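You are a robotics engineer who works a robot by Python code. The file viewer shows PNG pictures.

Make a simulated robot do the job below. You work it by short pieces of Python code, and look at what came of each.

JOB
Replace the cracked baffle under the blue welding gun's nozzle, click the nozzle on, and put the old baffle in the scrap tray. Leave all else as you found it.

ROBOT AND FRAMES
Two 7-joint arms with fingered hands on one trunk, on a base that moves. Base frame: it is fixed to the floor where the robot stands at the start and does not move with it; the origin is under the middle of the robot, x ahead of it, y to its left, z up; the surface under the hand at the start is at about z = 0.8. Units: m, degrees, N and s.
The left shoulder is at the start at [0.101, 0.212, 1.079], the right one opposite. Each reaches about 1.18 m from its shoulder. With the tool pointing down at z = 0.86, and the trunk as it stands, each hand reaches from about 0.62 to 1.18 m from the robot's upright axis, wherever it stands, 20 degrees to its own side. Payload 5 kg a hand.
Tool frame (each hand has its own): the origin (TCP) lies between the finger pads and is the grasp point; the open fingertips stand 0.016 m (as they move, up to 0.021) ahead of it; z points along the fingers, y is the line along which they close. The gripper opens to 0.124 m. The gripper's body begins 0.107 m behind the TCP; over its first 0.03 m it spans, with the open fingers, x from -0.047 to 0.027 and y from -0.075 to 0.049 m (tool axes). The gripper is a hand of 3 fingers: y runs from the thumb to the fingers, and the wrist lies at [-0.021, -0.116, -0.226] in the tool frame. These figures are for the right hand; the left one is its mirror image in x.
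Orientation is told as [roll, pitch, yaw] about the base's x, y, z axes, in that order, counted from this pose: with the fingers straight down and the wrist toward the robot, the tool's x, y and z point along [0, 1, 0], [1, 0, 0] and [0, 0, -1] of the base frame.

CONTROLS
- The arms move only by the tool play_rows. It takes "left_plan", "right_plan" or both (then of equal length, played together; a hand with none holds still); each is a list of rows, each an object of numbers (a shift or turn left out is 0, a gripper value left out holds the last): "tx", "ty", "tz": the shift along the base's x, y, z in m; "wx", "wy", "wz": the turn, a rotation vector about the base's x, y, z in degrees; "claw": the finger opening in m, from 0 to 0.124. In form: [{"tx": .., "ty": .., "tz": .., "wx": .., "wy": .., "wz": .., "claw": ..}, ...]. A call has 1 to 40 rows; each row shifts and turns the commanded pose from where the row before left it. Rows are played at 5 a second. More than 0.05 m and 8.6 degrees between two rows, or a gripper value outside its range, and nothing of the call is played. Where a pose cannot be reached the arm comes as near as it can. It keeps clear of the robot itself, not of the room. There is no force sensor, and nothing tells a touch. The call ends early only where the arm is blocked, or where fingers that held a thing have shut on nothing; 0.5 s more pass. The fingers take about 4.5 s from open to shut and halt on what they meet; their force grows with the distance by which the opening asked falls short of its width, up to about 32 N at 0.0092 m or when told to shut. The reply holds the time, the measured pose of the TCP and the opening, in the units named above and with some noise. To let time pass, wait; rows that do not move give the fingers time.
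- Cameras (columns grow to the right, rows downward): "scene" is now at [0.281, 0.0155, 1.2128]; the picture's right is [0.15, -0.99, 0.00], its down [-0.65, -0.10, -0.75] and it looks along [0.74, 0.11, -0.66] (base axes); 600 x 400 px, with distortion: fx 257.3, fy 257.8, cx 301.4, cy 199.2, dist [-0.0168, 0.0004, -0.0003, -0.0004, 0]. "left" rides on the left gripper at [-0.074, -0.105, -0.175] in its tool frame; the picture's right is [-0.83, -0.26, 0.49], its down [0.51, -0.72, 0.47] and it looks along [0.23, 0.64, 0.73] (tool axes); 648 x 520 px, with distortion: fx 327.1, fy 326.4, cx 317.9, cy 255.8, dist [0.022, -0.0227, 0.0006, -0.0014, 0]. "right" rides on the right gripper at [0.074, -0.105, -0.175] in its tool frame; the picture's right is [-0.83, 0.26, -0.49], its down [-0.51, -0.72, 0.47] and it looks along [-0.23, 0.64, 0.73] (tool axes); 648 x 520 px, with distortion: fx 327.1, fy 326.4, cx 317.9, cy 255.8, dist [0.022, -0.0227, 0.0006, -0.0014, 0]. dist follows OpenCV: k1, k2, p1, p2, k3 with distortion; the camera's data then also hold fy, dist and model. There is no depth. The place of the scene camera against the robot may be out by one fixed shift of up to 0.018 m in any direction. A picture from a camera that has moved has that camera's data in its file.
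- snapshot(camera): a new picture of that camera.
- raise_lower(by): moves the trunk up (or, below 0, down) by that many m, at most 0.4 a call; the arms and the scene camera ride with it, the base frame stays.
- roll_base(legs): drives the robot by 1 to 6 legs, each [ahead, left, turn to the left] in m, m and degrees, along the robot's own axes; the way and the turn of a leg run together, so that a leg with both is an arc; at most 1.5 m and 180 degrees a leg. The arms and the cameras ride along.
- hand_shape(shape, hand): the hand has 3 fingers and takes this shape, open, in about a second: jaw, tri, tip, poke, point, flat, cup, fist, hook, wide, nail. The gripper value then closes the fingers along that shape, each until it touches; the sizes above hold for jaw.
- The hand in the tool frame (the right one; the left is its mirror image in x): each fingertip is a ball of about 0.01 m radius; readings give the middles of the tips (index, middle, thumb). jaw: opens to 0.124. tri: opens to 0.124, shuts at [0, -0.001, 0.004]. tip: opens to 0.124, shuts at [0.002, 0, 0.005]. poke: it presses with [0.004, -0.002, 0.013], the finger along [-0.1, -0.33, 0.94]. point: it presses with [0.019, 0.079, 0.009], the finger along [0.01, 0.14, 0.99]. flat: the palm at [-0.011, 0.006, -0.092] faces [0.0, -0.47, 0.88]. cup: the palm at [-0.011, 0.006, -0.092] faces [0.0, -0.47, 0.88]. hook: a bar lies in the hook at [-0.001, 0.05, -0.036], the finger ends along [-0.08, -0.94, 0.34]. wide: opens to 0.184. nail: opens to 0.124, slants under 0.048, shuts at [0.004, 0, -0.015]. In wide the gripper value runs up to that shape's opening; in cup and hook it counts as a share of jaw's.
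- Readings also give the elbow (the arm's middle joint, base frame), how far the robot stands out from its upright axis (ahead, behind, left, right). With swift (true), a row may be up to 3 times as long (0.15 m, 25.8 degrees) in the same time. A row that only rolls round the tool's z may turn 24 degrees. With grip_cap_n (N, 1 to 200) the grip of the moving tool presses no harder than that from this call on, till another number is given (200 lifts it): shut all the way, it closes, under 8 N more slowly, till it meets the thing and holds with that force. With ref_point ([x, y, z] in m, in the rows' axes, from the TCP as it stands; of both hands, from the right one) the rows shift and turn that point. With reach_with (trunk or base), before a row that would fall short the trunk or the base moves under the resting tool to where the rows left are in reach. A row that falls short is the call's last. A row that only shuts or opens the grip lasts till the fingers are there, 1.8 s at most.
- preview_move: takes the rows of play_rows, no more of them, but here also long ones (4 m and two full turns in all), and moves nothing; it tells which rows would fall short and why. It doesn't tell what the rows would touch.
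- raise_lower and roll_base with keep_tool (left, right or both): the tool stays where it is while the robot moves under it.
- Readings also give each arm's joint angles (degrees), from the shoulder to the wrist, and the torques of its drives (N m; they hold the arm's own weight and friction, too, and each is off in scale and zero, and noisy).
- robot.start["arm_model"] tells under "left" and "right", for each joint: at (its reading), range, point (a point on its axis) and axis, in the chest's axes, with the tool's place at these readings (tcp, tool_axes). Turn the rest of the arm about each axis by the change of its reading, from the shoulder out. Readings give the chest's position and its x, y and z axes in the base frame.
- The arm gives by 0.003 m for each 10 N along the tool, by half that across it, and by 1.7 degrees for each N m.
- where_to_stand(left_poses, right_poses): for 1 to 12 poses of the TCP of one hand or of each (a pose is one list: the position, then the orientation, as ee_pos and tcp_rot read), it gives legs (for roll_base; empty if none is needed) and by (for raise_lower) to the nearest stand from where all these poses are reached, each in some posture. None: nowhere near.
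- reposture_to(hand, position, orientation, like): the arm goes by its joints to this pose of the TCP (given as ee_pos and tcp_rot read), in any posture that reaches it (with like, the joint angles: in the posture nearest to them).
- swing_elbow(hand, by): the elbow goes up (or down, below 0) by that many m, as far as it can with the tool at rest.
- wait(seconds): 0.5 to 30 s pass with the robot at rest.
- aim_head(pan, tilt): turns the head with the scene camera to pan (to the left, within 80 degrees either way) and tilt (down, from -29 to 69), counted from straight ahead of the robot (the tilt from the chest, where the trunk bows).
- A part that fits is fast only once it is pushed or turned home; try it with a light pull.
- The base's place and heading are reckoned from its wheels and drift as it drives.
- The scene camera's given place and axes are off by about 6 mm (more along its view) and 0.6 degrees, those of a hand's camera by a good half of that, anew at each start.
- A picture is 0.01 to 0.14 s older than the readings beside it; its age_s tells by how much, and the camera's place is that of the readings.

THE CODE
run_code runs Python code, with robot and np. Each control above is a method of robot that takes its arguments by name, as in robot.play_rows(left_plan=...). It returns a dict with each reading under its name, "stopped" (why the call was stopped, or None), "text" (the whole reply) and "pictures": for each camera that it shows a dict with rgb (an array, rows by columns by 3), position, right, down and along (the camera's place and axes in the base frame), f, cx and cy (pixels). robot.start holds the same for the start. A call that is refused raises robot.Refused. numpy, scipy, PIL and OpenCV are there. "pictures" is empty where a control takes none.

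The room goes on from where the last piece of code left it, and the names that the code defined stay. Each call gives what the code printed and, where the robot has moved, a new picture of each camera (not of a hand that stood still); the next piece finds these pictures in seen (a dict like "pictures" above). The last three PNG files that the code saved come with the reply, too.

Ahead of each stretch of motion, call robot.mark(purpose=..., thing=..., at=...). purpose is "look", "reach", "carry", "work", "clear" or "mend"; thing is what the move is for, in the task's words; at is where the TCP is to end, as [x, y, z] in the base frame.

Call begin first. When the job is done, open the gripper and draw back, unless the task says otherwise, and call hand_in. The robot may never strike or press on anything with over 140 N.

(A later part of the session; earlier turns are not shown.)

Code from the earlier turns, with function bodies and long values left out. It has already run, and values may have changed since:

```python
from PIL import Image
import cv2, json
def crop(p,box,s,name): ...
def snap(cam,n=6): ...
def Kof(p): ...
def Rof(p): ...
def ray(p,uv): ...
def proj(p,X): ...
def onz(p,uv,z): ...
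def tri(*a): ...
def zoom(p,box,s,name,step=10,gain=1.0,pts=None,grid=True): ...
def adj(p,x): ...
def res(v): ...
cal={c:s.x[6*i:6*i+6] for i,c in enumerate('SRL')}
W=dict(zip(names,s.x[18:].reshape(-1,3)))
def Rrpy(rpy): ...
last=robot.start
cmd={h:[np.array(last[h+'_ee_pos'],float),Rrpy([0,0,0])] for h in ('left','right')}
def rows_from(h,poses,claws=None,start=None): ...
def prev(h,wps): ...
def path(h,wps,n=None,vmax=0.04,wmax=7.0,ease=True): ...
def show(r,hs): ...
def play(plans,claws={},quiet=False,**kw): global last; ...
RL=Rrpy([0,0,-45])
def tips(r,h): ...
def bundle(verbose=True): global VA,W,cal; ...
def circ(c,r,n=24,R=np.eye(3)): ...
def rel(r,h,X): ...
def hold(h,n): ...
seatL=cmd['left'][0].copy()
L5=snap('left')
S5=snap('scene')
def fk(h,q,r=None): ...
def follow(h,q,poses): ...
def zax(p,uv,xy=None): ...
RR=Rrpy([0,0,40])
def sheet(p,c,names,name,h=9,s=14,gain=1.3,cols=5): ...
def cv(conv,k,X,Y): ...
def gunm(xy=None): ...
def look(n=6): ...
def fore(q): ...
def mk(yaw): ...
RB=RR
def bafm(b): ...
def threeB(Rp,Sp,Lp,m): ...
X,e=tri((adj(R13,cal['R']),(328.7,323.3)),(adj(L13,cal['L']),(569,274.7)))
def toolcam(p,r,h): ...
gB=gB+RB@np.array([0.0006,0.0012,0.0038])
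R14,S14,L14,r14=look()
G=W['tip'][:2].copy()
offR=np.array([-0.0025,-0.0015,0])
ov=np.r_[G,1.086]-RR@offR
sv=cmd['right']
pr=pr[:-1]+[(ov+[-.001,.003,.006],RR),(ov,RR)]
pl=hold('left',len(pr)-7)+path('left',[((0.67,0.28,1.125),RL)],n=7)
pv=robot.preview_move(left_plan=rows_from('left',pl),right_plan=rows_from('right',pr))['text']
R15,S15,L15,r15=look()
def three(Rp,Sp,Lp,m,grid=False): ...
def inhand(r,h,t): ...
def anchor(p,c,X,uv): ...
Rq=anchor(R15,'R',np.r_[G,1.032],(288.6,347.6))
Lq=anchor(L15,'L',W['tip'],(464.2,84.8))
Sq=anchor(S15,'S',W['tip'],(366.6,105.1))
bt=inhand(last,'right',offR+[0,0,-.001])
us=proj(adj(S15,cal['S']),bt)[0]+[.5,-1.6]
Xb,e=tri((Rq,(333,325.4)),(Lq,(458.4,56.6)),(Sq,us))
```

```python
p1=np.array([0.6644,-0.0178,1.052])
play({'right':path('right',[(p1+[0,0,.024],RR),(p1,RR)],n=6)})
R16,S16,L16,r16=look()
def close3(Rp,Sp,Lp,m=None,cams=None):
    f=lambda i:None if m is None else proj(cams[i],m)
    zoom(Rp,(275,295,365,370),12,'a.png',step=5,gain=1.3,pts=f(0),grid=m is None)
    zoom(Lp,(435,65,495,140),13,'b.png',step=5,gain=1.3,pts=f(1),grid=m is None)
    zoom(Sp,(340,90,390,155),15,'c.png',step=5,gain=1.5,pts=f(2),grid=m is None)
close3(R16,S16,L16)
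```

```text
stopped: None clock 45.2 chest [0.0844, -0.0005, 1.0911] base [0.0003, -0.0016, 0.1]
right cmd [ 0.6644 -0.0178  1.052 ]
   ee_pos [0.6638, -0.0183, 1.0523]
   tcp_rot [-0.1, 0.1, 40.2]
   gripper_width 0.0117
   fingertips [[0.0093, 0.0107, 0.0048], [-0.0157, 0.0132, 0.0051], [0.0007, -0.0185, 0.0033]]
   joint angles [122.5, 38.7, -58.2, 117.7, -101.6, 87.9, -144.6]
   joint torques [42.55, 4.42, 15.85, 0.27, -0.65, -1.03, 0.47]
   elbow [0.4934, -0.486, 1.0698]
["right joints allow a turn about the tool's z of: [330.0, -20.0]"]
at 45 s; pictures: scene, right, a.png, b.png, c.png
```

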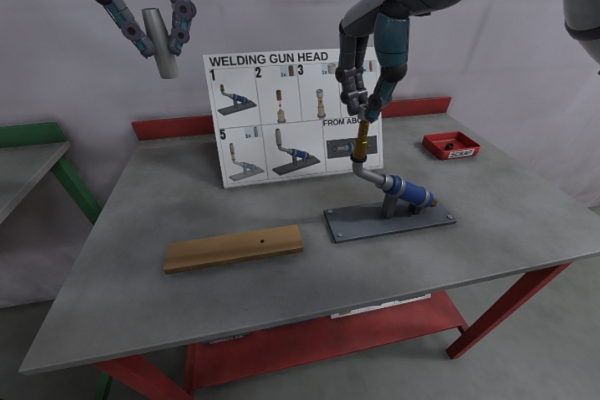

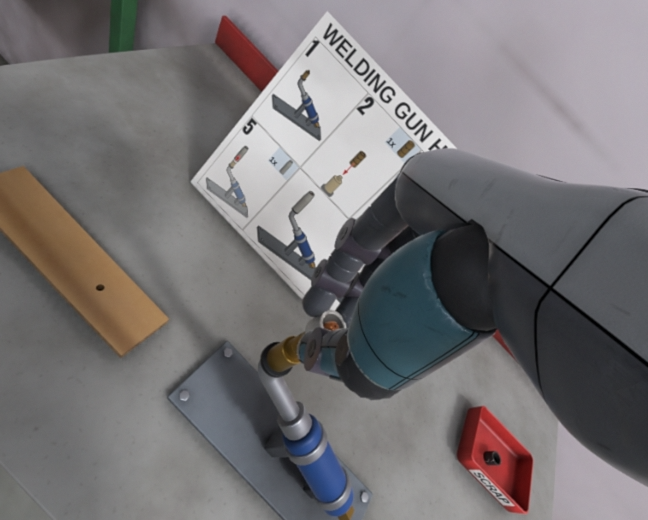

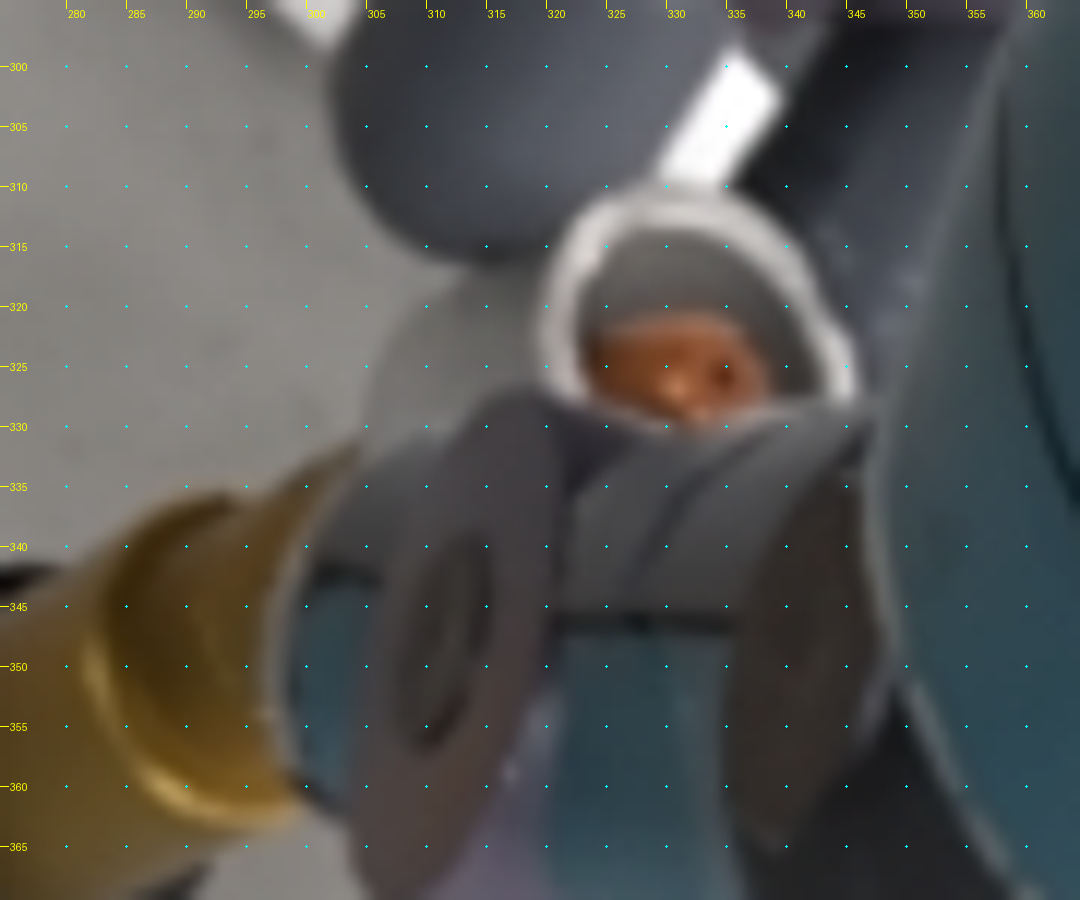

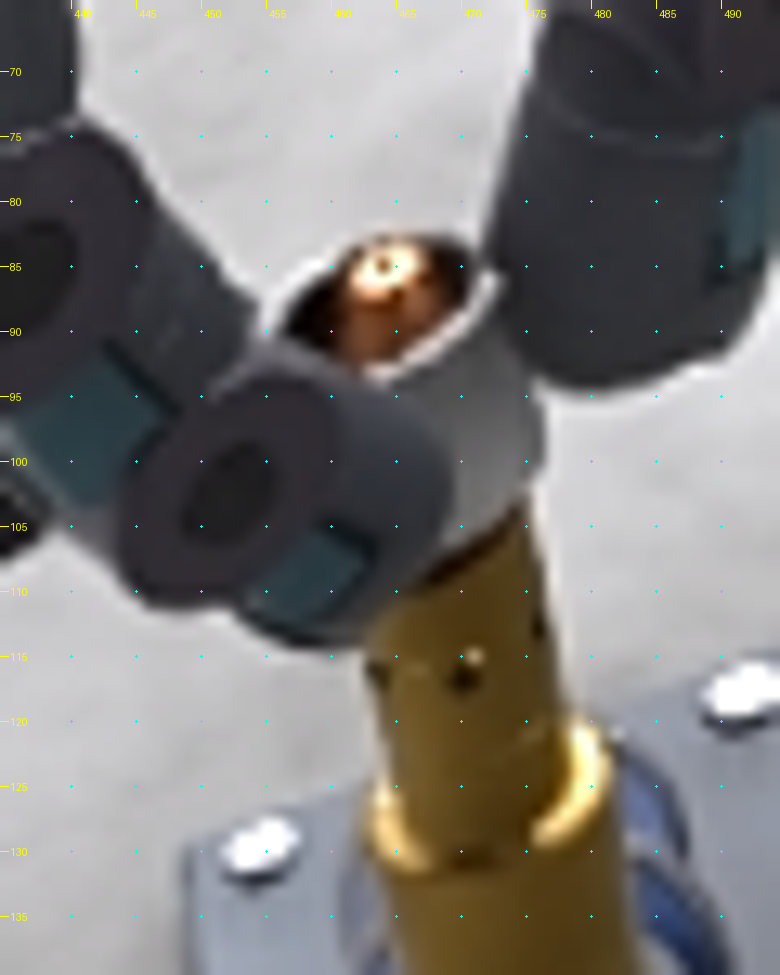

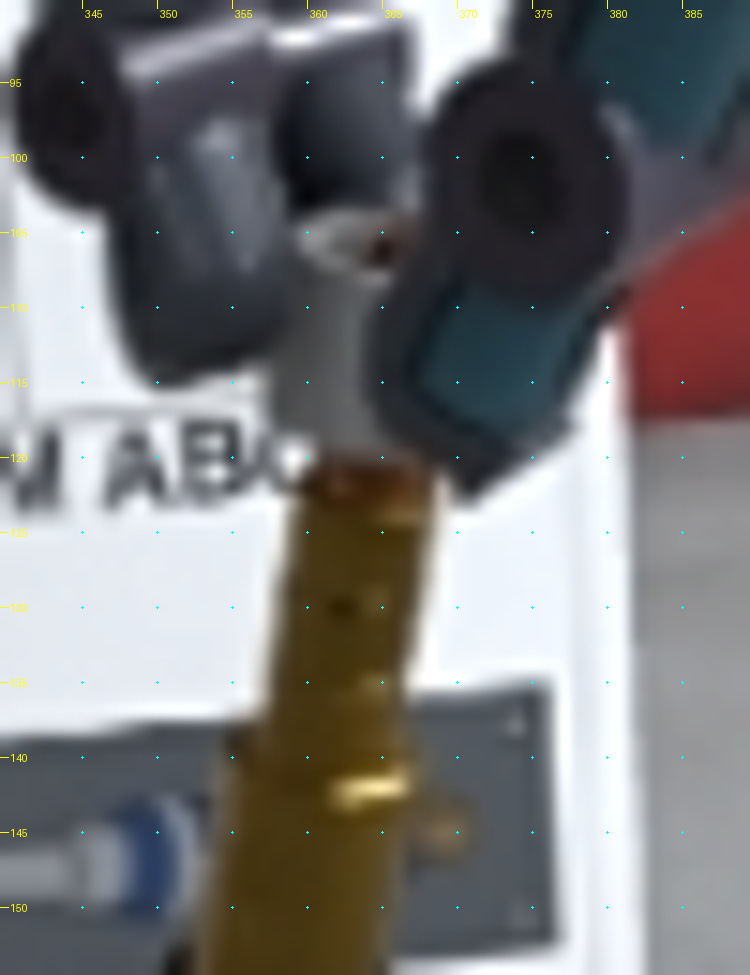

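```python
Rq=anchor(R16,'R',W['tip'],(334.8,325.8));Lq=anchor(L16,'L',W['tip'],(464.1,84.9));Sq=anchor(S16,'S',W['tip'],(366.6,105.1))
Xb,e=tri((Rq,(333,325.3)),(Lq,(463.9,87.8)),(Sq,(366.0,106.2)));print(Xb,e,Xb[:2]-G,Xb-last['right_ee_pos'])
print(tri((Rq,(333,325.3)),(Lq,(463.9,87.8)))[0]-np.r_[G,0])
close3(R16,S16,L16,np.r_[bafm(Xb),circ(np.r_[G,1.0315],.007),circ(np.r_[G,1.003],.0102)],(Rq,Lq,Sq))
```

```text
[ 0.6662 -0.0217  1.0556] [0.0001, 0.0005, 0.0005] [0.0005 0.0008] [ 0.0024 -0.0034  0.0033]
[0.0006 0.0009 1.0553]
at 45 s; pictures: a.png, b.png, c.png
```

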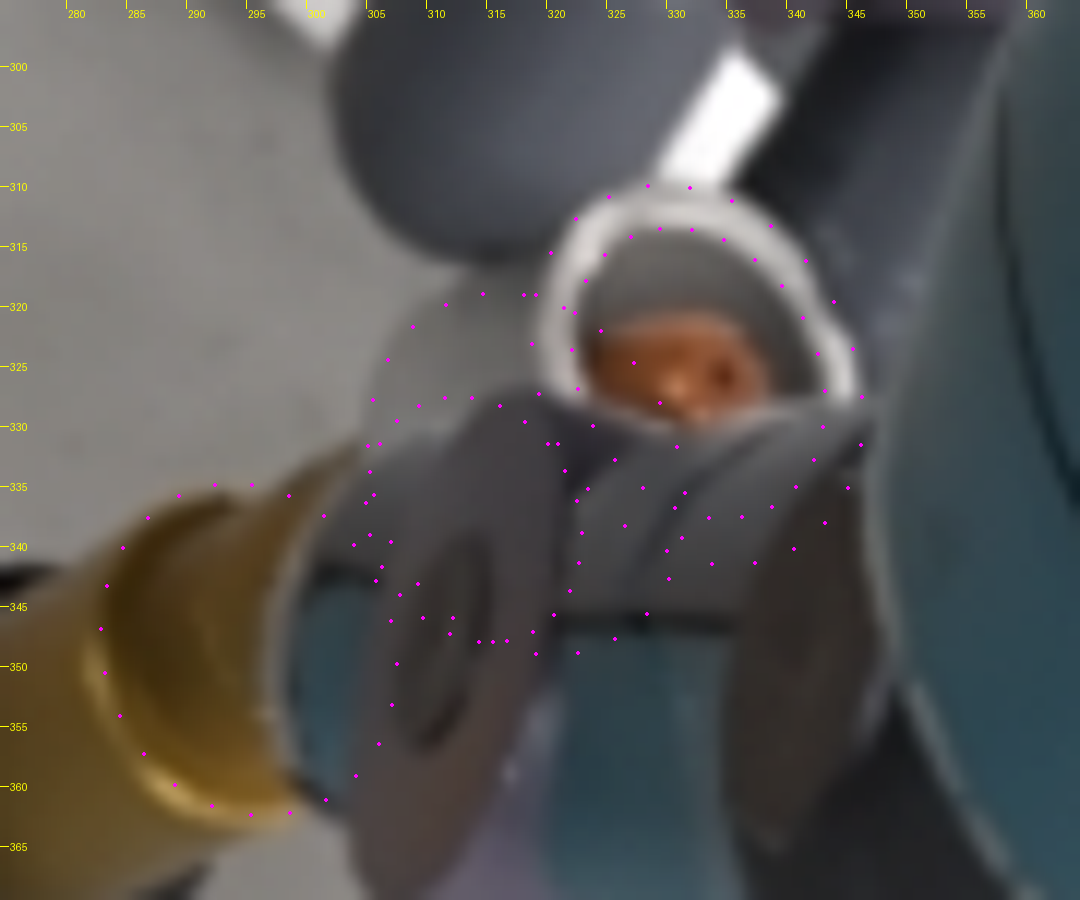

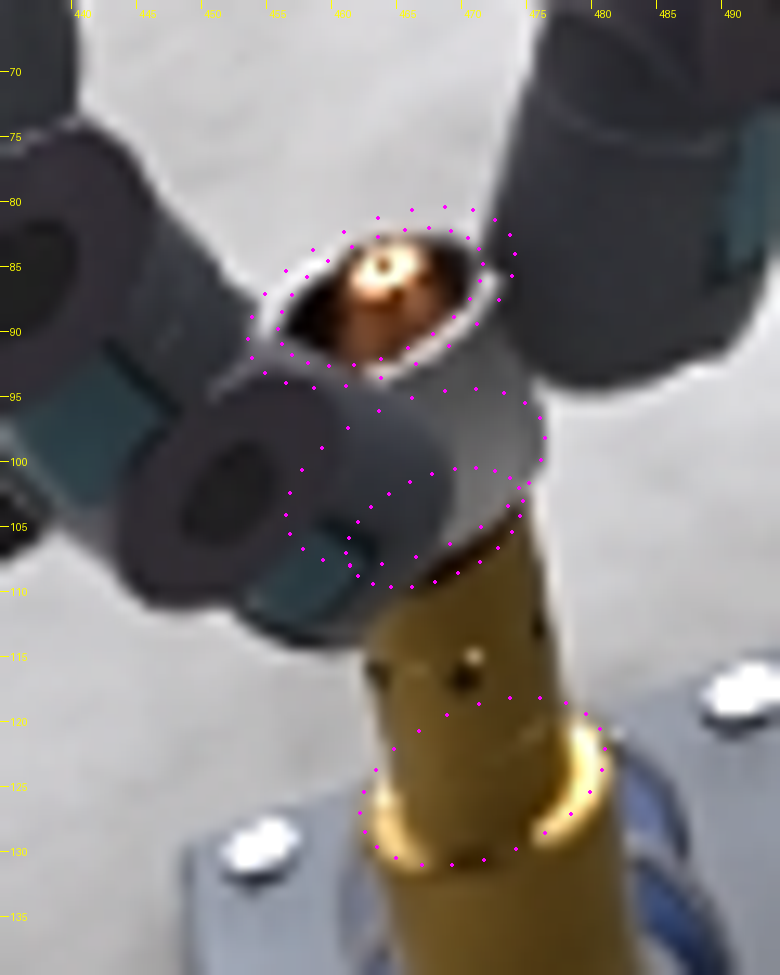

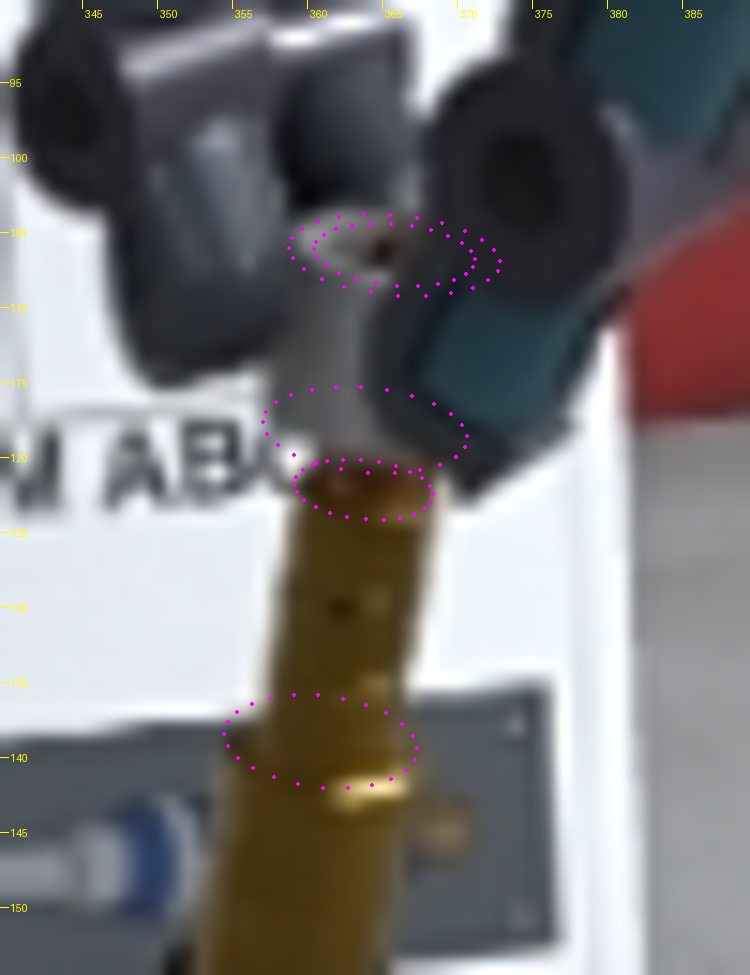

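```python
p2=p1+[-0.0005,-0.0007,0]
robot.mark(purpose='work',thing='new baffle',at=[float(p2[0]),float(p2[1]),1.016])
play({'right':[(p2-[0,0,d],RR) for d in (0.0015,0.0035,0.0055,0.0075,0.0095,0.0115)]})
R17,S17,L17,r17=look()
close3(R17,S17,L17)
```

```text
stopped: None clock 46.7 chest [0.0844, -0.0005, 1.0911] base [0.0003, -0.0016, 0.1]
right cmd [ 0.6639 -0.0185  1.0405]
   ee_pos [0.6646, -0.0184, 1.043]
   tcp_rot [-0.1, 0.2, 40.1]
   gripper_width 0.0117
   fingertips [[0.0093, 0.0107, 0.0048], [-0.0157, 0.0132, 0.0051], [0.0007, -0.0185, 0.0033]]
   joint angles [121.5, 39.1, -58.5, 118.4, -102.4, 87.3, -144.5]
   joint torques [42.26, 4.64, 15.67, 0.37, -0.61, -1.05, 0.54]
   elbow [0.4901, -0.4891, 1.0647]
["right joints allow a turn about the tool's z of: [330.0, -20.0]"]
at 47 s; pictures: scene, right, a.png, b.png, c.png
```

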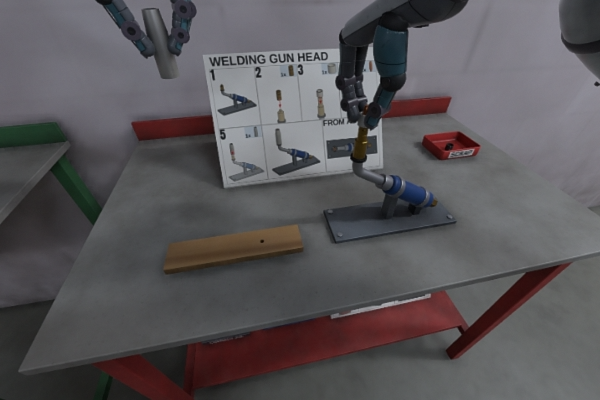

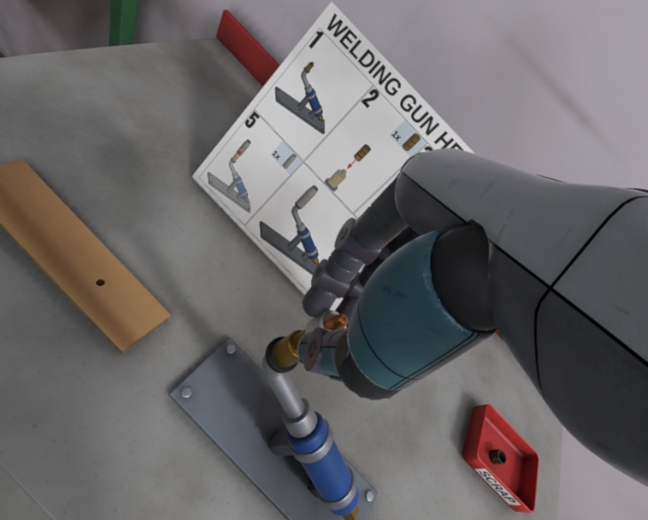

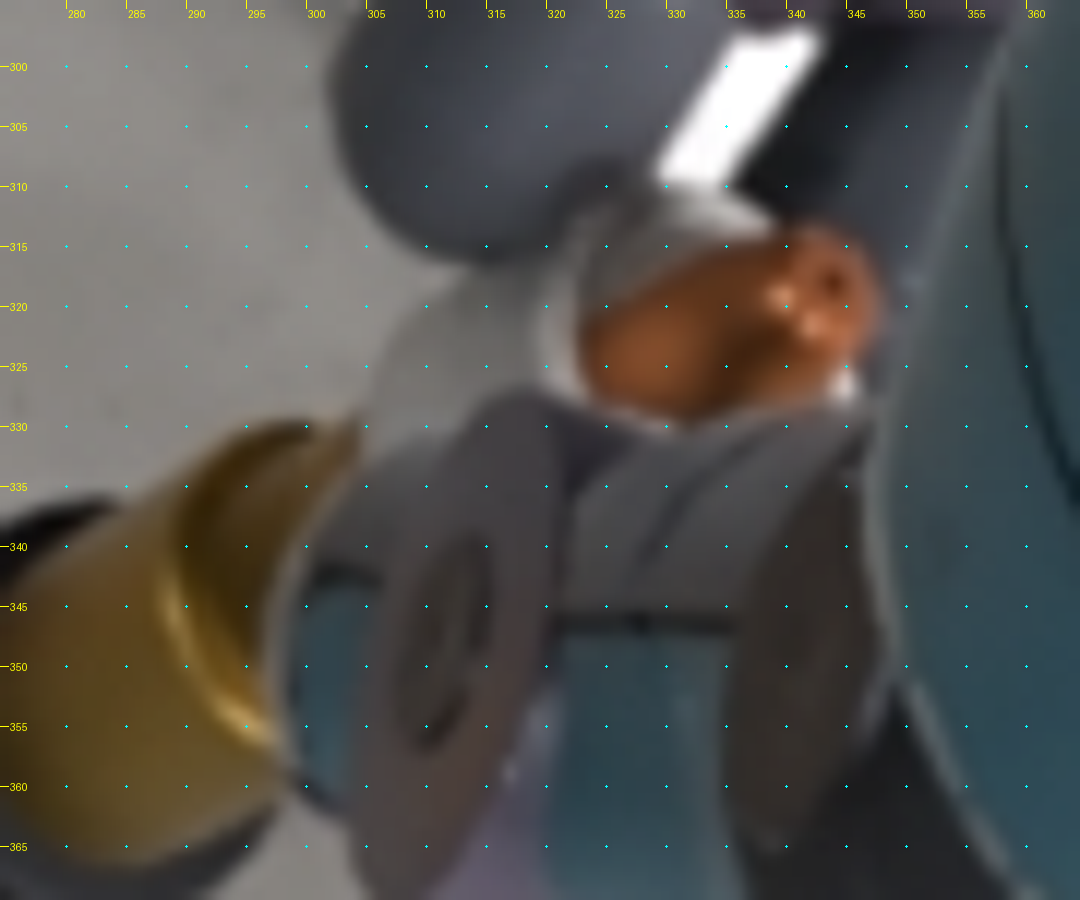

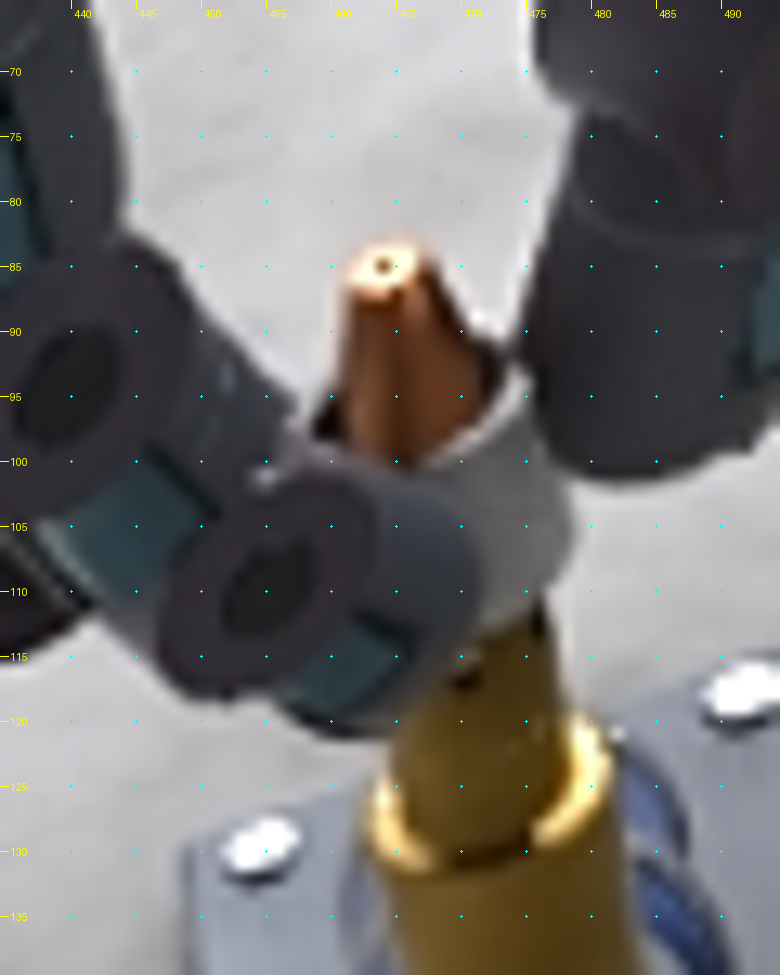

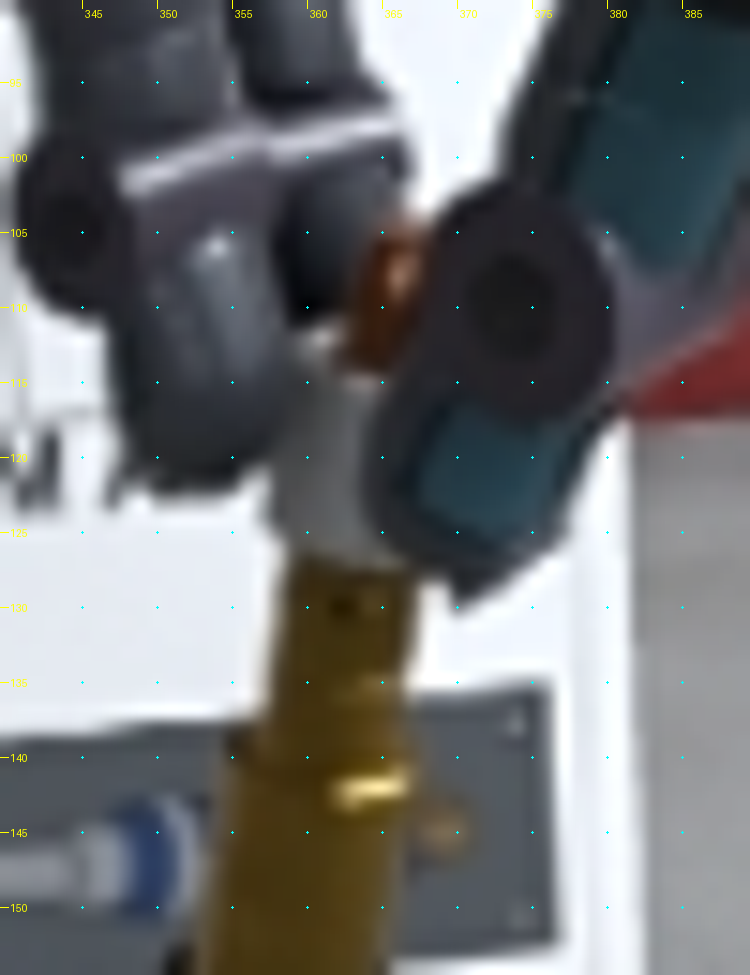

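```python
p3=np.r_[p2[:2],1.0145]
play({'right':path('right',[(p3,RR)],n=8)})
R18,S18,L18,r18=look()
def close4(Rp,Sp,Lp):
    zoom(Rp,(265,290,365,380),11,'a.png',step=5,gain=1.3)
    zoom(Lp,(435,75,500,170),11,'b.png',step=5,gain=1.3)
    zoom(Sp,(340,95,390,168),15,'c.png',step=5,gain=1.5)
close4(R18,S18,L18)
```

```text
stopped: None clock 48.5 chest [0.0841, -0.0006, 1.0912] base [0.0003, -0.0016, 0.1]
right cmd [ 0.6639 -0.0185  1.0145]
   ee_pos [0.6625, -0.0189, 1.0173]
   tcp_rot [-0.3, 0.1, 40.2]
   gripper_width 0.0123
   fingertips [[0.0093, 0.0107, 0.0048], [-0.0166, 0.0129, 0.0042], [0.0007, -0.0185, 0.0033]]
   joint angles [119.4, 39.9, -59.4, 119.8, -104.5, 85.8, -144.2]
   joint torques [41.3, 4.59, 14.71, 0.48, -0.5, -0.64, 0.48]
   elbow [0.4888, -0.4952, 1.0501]
["right joints allow a turn about the tool's z of: [330.0, -20.0]"]
at 49 s; pictures: scene, right, a.png, b.png, c.png
```

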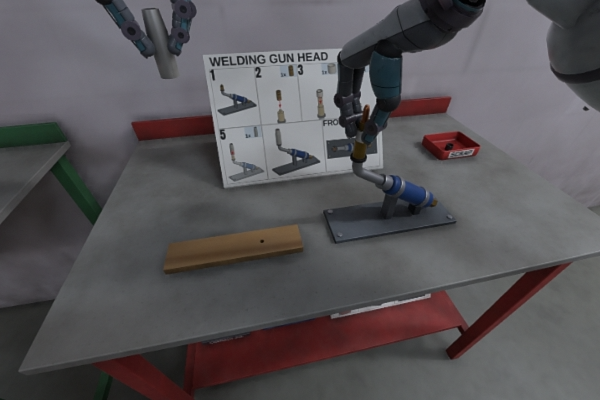

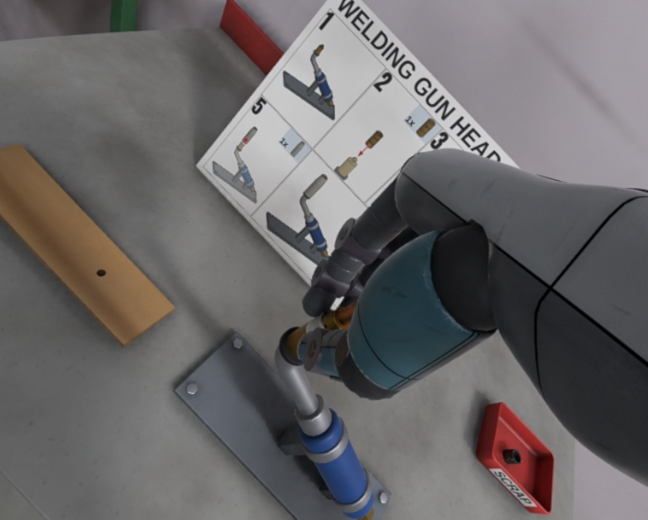

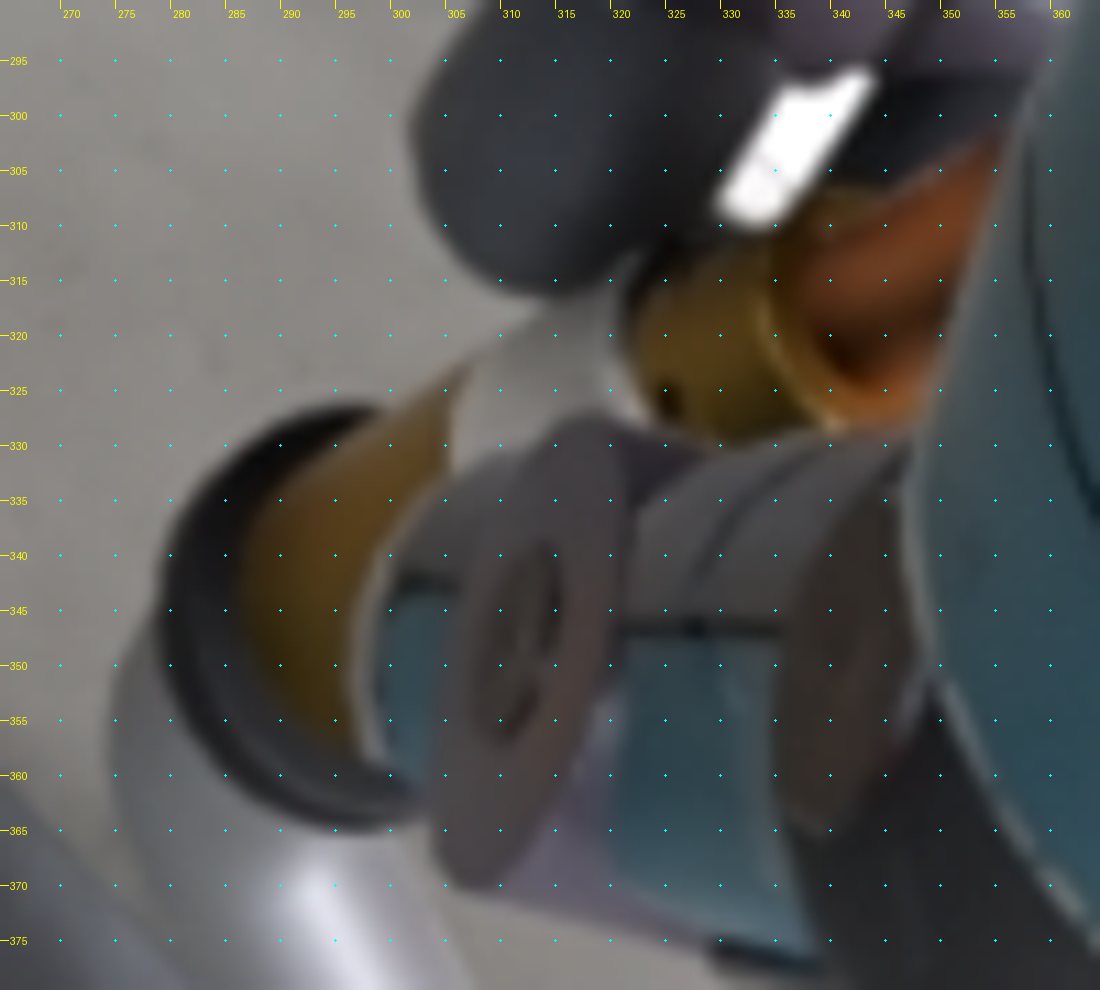

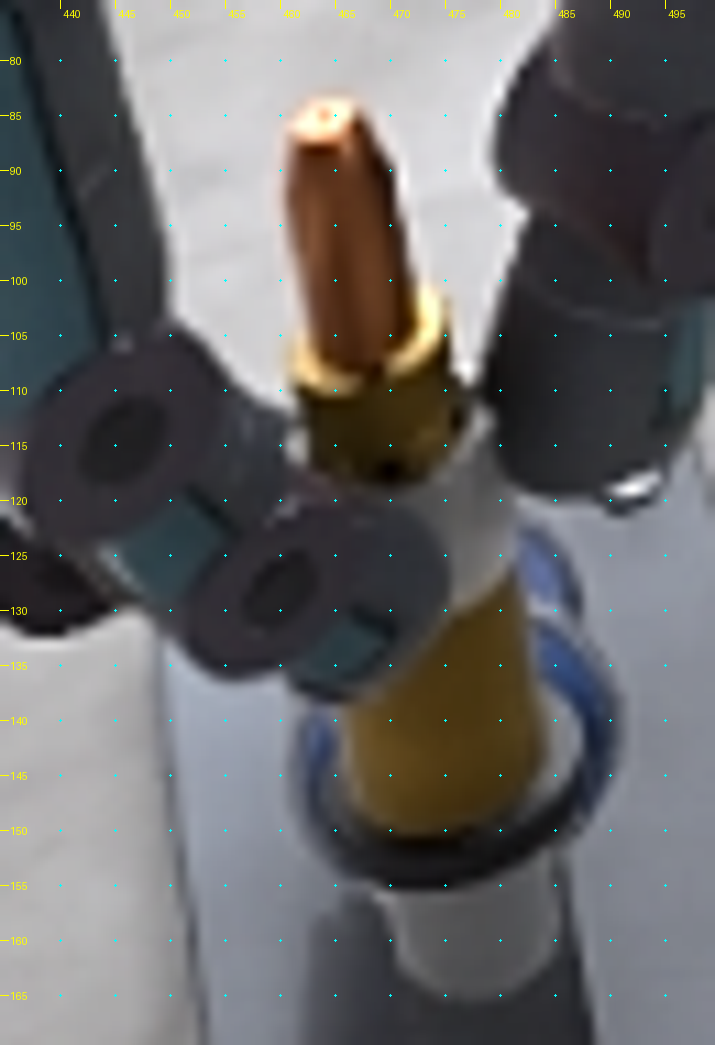

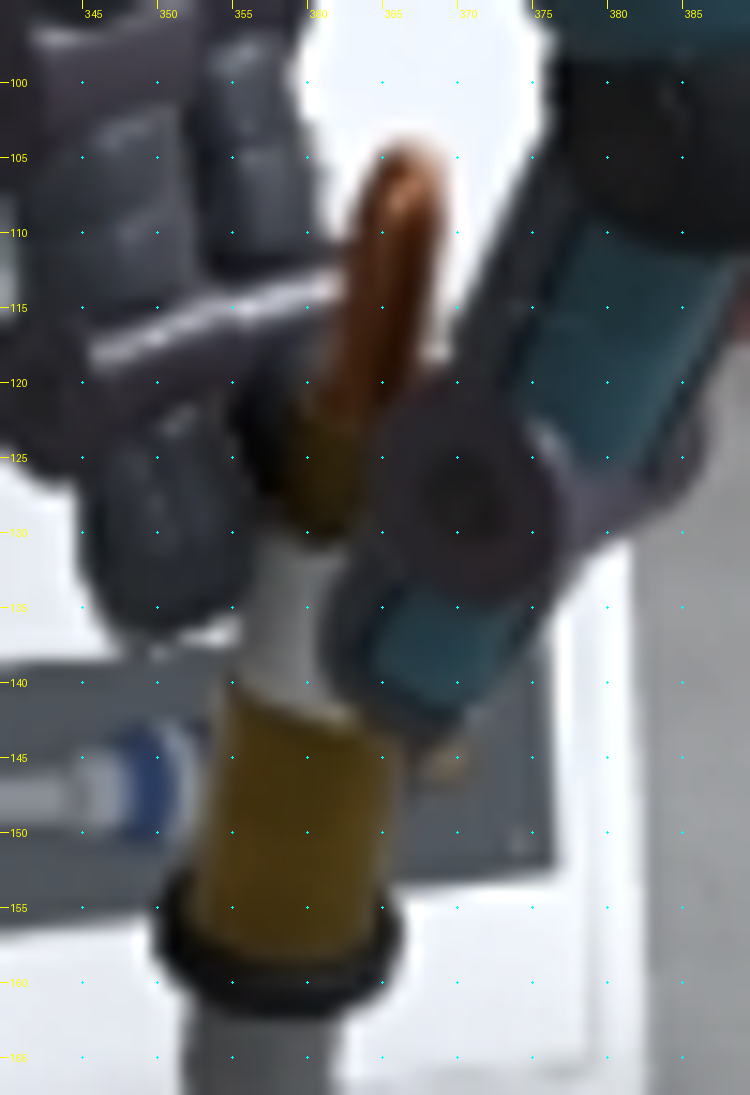

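```python
parkR=np.array([0.68,-0.28,1.125])
pr=[(p3+[0,0,.001],RR),(p3+[0,0,.001],RR)]+[(p3+[0,0,d],RR) for d in (0.008,0.025,0.05,0.075)]
sv=cmd['right'];cmd['right']=list(pr[-1])
pr+=path('right',[((0.667,-0.07,1.12),[0,0,35]),(parkR,[0,0,15])],n=8,ease=False)
pr=pr[:-1]+[(parkR+[0,.01,0],Rrpy([0,0,16])),pr[-1]]
cmd['right']=sv
pv=robot.preview_move(right_plan=rows_from('right',pr))['text'];print(pv)
assert pv.startswith('every row')
robot.mark(purpose='clear',thing='new baffle',at=parkR.tolist())
play({'right':pr},{'right':[None,0.042]+[None]*(len(pr)-2)})
R19,S19,L19,r19=look()
u,v=proj(R19,np.r_[G,1.02])[0].astype(int)
zoom(R19,(max(u-50,0),v-50,u+50,v+50),10,'a.png',step=5,gain=1.3,grid=False,pts=proj(adj(R19,cal['R']),gunm()))
zoom(L19,(435,75,500,170),11,'b.png',step=5,gain=1.1)
a=np.hstack([L5['rgb'][275:400,265:375],L19['rgb'][275:400,265:375]])
Image.fromarray(a).resize((1320,750),Image.BICUBIC).save('c.png')
```

```text
every row is in reach
right fingertips at the last pose, as now bent (base frame): [[0.687, -0.269, 1.123], [0.696, -0.293, 1.123], [0.662, -0.284, 1.124]]
stopped: None clock 53.0 chest [0.0848, 0.0011, 1.0901] base [0.0003, -0.0016, 0.1]
right cmd [ 0.68  -0.28   1.125]
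   ee_pos [0.6789, -0.2823, 1.1262]
   tcp_rot [-0.1, 0.1, 14.9]
   gripper_width 0.042
   fingertips [[0.0084, 0.0309, 0.0051], [-0.0163, 0.0311, 0.0045], [0.0002, -0.0323, 0.0038]]
   joint angles [124.8, 61.3, -50.4, 114.6, -97.5, 95.3, -145.4]
   joint torques [35.17, 4.1, 14.11, -1.03, -0.69, -0.9, 0.48]
   elbow [0.3558, -0.6194, 1.092]
["right joints allow a turn about the tool's z of: [80.0, -20.0]"]
at 53 s; pictures: scene, right, a.png, b.png, c.png
```

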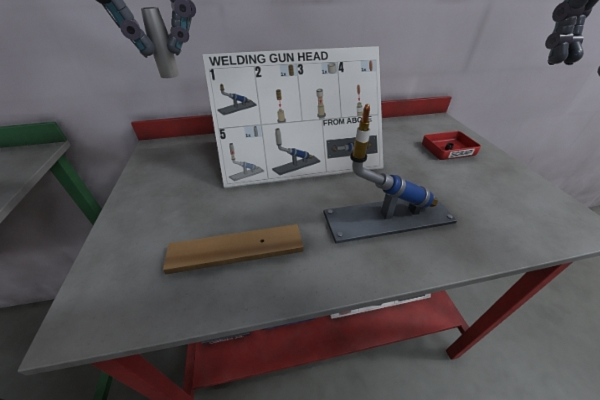

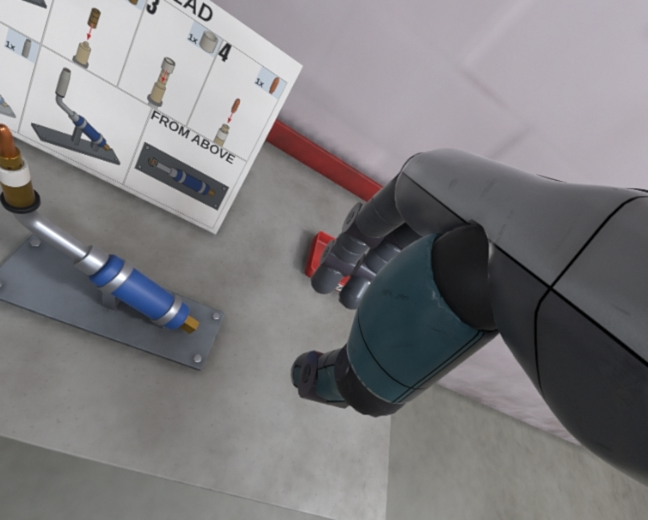

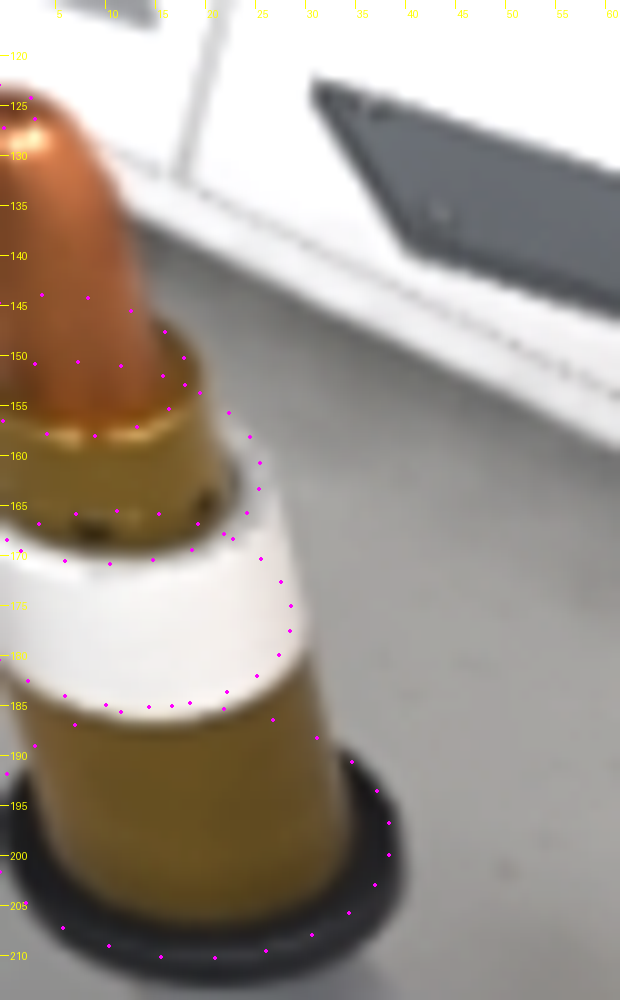

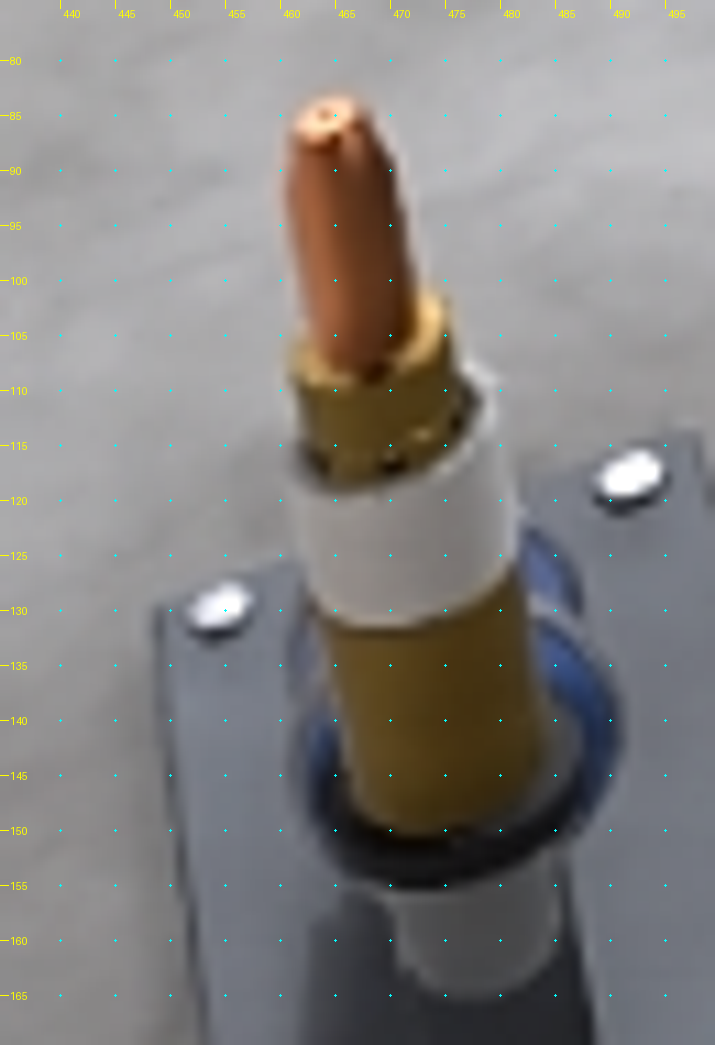

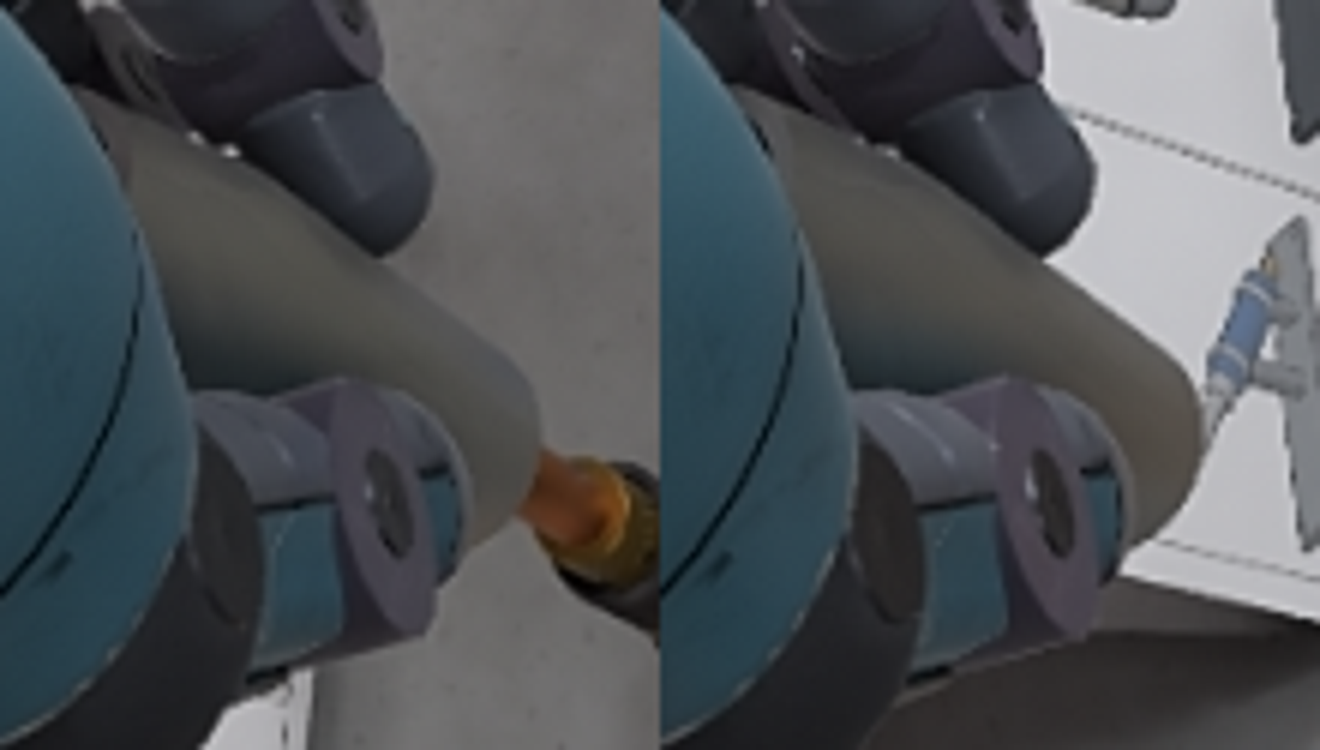

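```python
robot.mark(purpose='carry',thing='nozzle',at=seatL.tolist())
play({'left':path('left',[(seatL+[0.002,0.04,0.111],RL),(seatL+[0,0,0.103],RL)],vmax=0.036)})
R20,S20,L20,r20=look()
def pair(a,b,box,s,name,gain=1.3):
    zoom(a,box,s,'/tmp/1.bmp',gain=gain,step=5);zoom(b,box,s,'/tmp/2.bmp',gain=gain,step=5)
    Image.fromarray(np.hstack([np.array(Image.open('/tmp/1.bmp')),np.array(Image.open('/tmp/2.bmp'))])).save(name)
pair(L5,L20,(335,325,410,400),10,'a.png')
pair(S5,S20,(340,70,390,170),11,'b.png')
def shift(a,b,box,guess=(0,0)):
    x0,y0,x1,y1=box
    A=cv2.cvtColor(a['rgb'],cv2.COLOR_RGB2GRAY).astype(np.float32)[y0:y1,x0:x1];Bm=cv2.cvtColor(b['rgb'],cv2.COLOR_RGB2GRAY).astype(np.float32)
    M=np.array([[1,0,x0+guess[0]],[0,1,y0+guess[1]]],np.float32)
    cc,M=cv2.findTransformECC(A,Bm,M,cv2.MOTION_TRANSLATION,(3,100,1e-5),None,1)
    return M[:,2]-[x0,y0],round(cc,3)
print('L collar',shift(L5,L20,(380,360,405,395)),'L neck',shift(L5,L20,(390,300,425,350)))
print('S nozzle',shift(S5,S20,(352,40,400,100)),'S gun',shift(S5,S20,(346,145,372,175)))
```

```text
stopped: None clock 55.7 chest [0.0848, 0.0007, 1.0903] base [0.0003, -0.0016, 0.1]
left cmd [ 0.6612 -0.0233  1.117 ]
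   ee_pos [0.6621, -0.0224, 1.1171]
   tcp_rot [-0.1, 0.3, -45.1]
   gripper_width 0.0193
   fingertips [[-0.0104, 0.0149, 0.0042], [0.0146, 0.0188, 0.0041], [-0.0008, -0.0201, 0.0023]]
   joint angles [125.2, 30.6, -53.0, 111.4, 81.3, -93.6, 32.0]
   joint torques [40.35, 1.47, 17.17, -1.25, -0.61, 1.18, 0.1]
   elbow [0.5276, 0.4316, 1.0899]
["left joints allow a turn about the tool's z of: [170.0, -140.0]"]
L collar (array([0.3708, 0.386 ]), 0.663) L neck (array([-0.6717,  0.175 ]), 0.989)
S nozzle (array([ 0.0055, -0.4825]), 0.988) S gun (array([-0.0948,  0.0258]), 0.996)
at 56 s; pictures: scene, left, a.png, b.png
```

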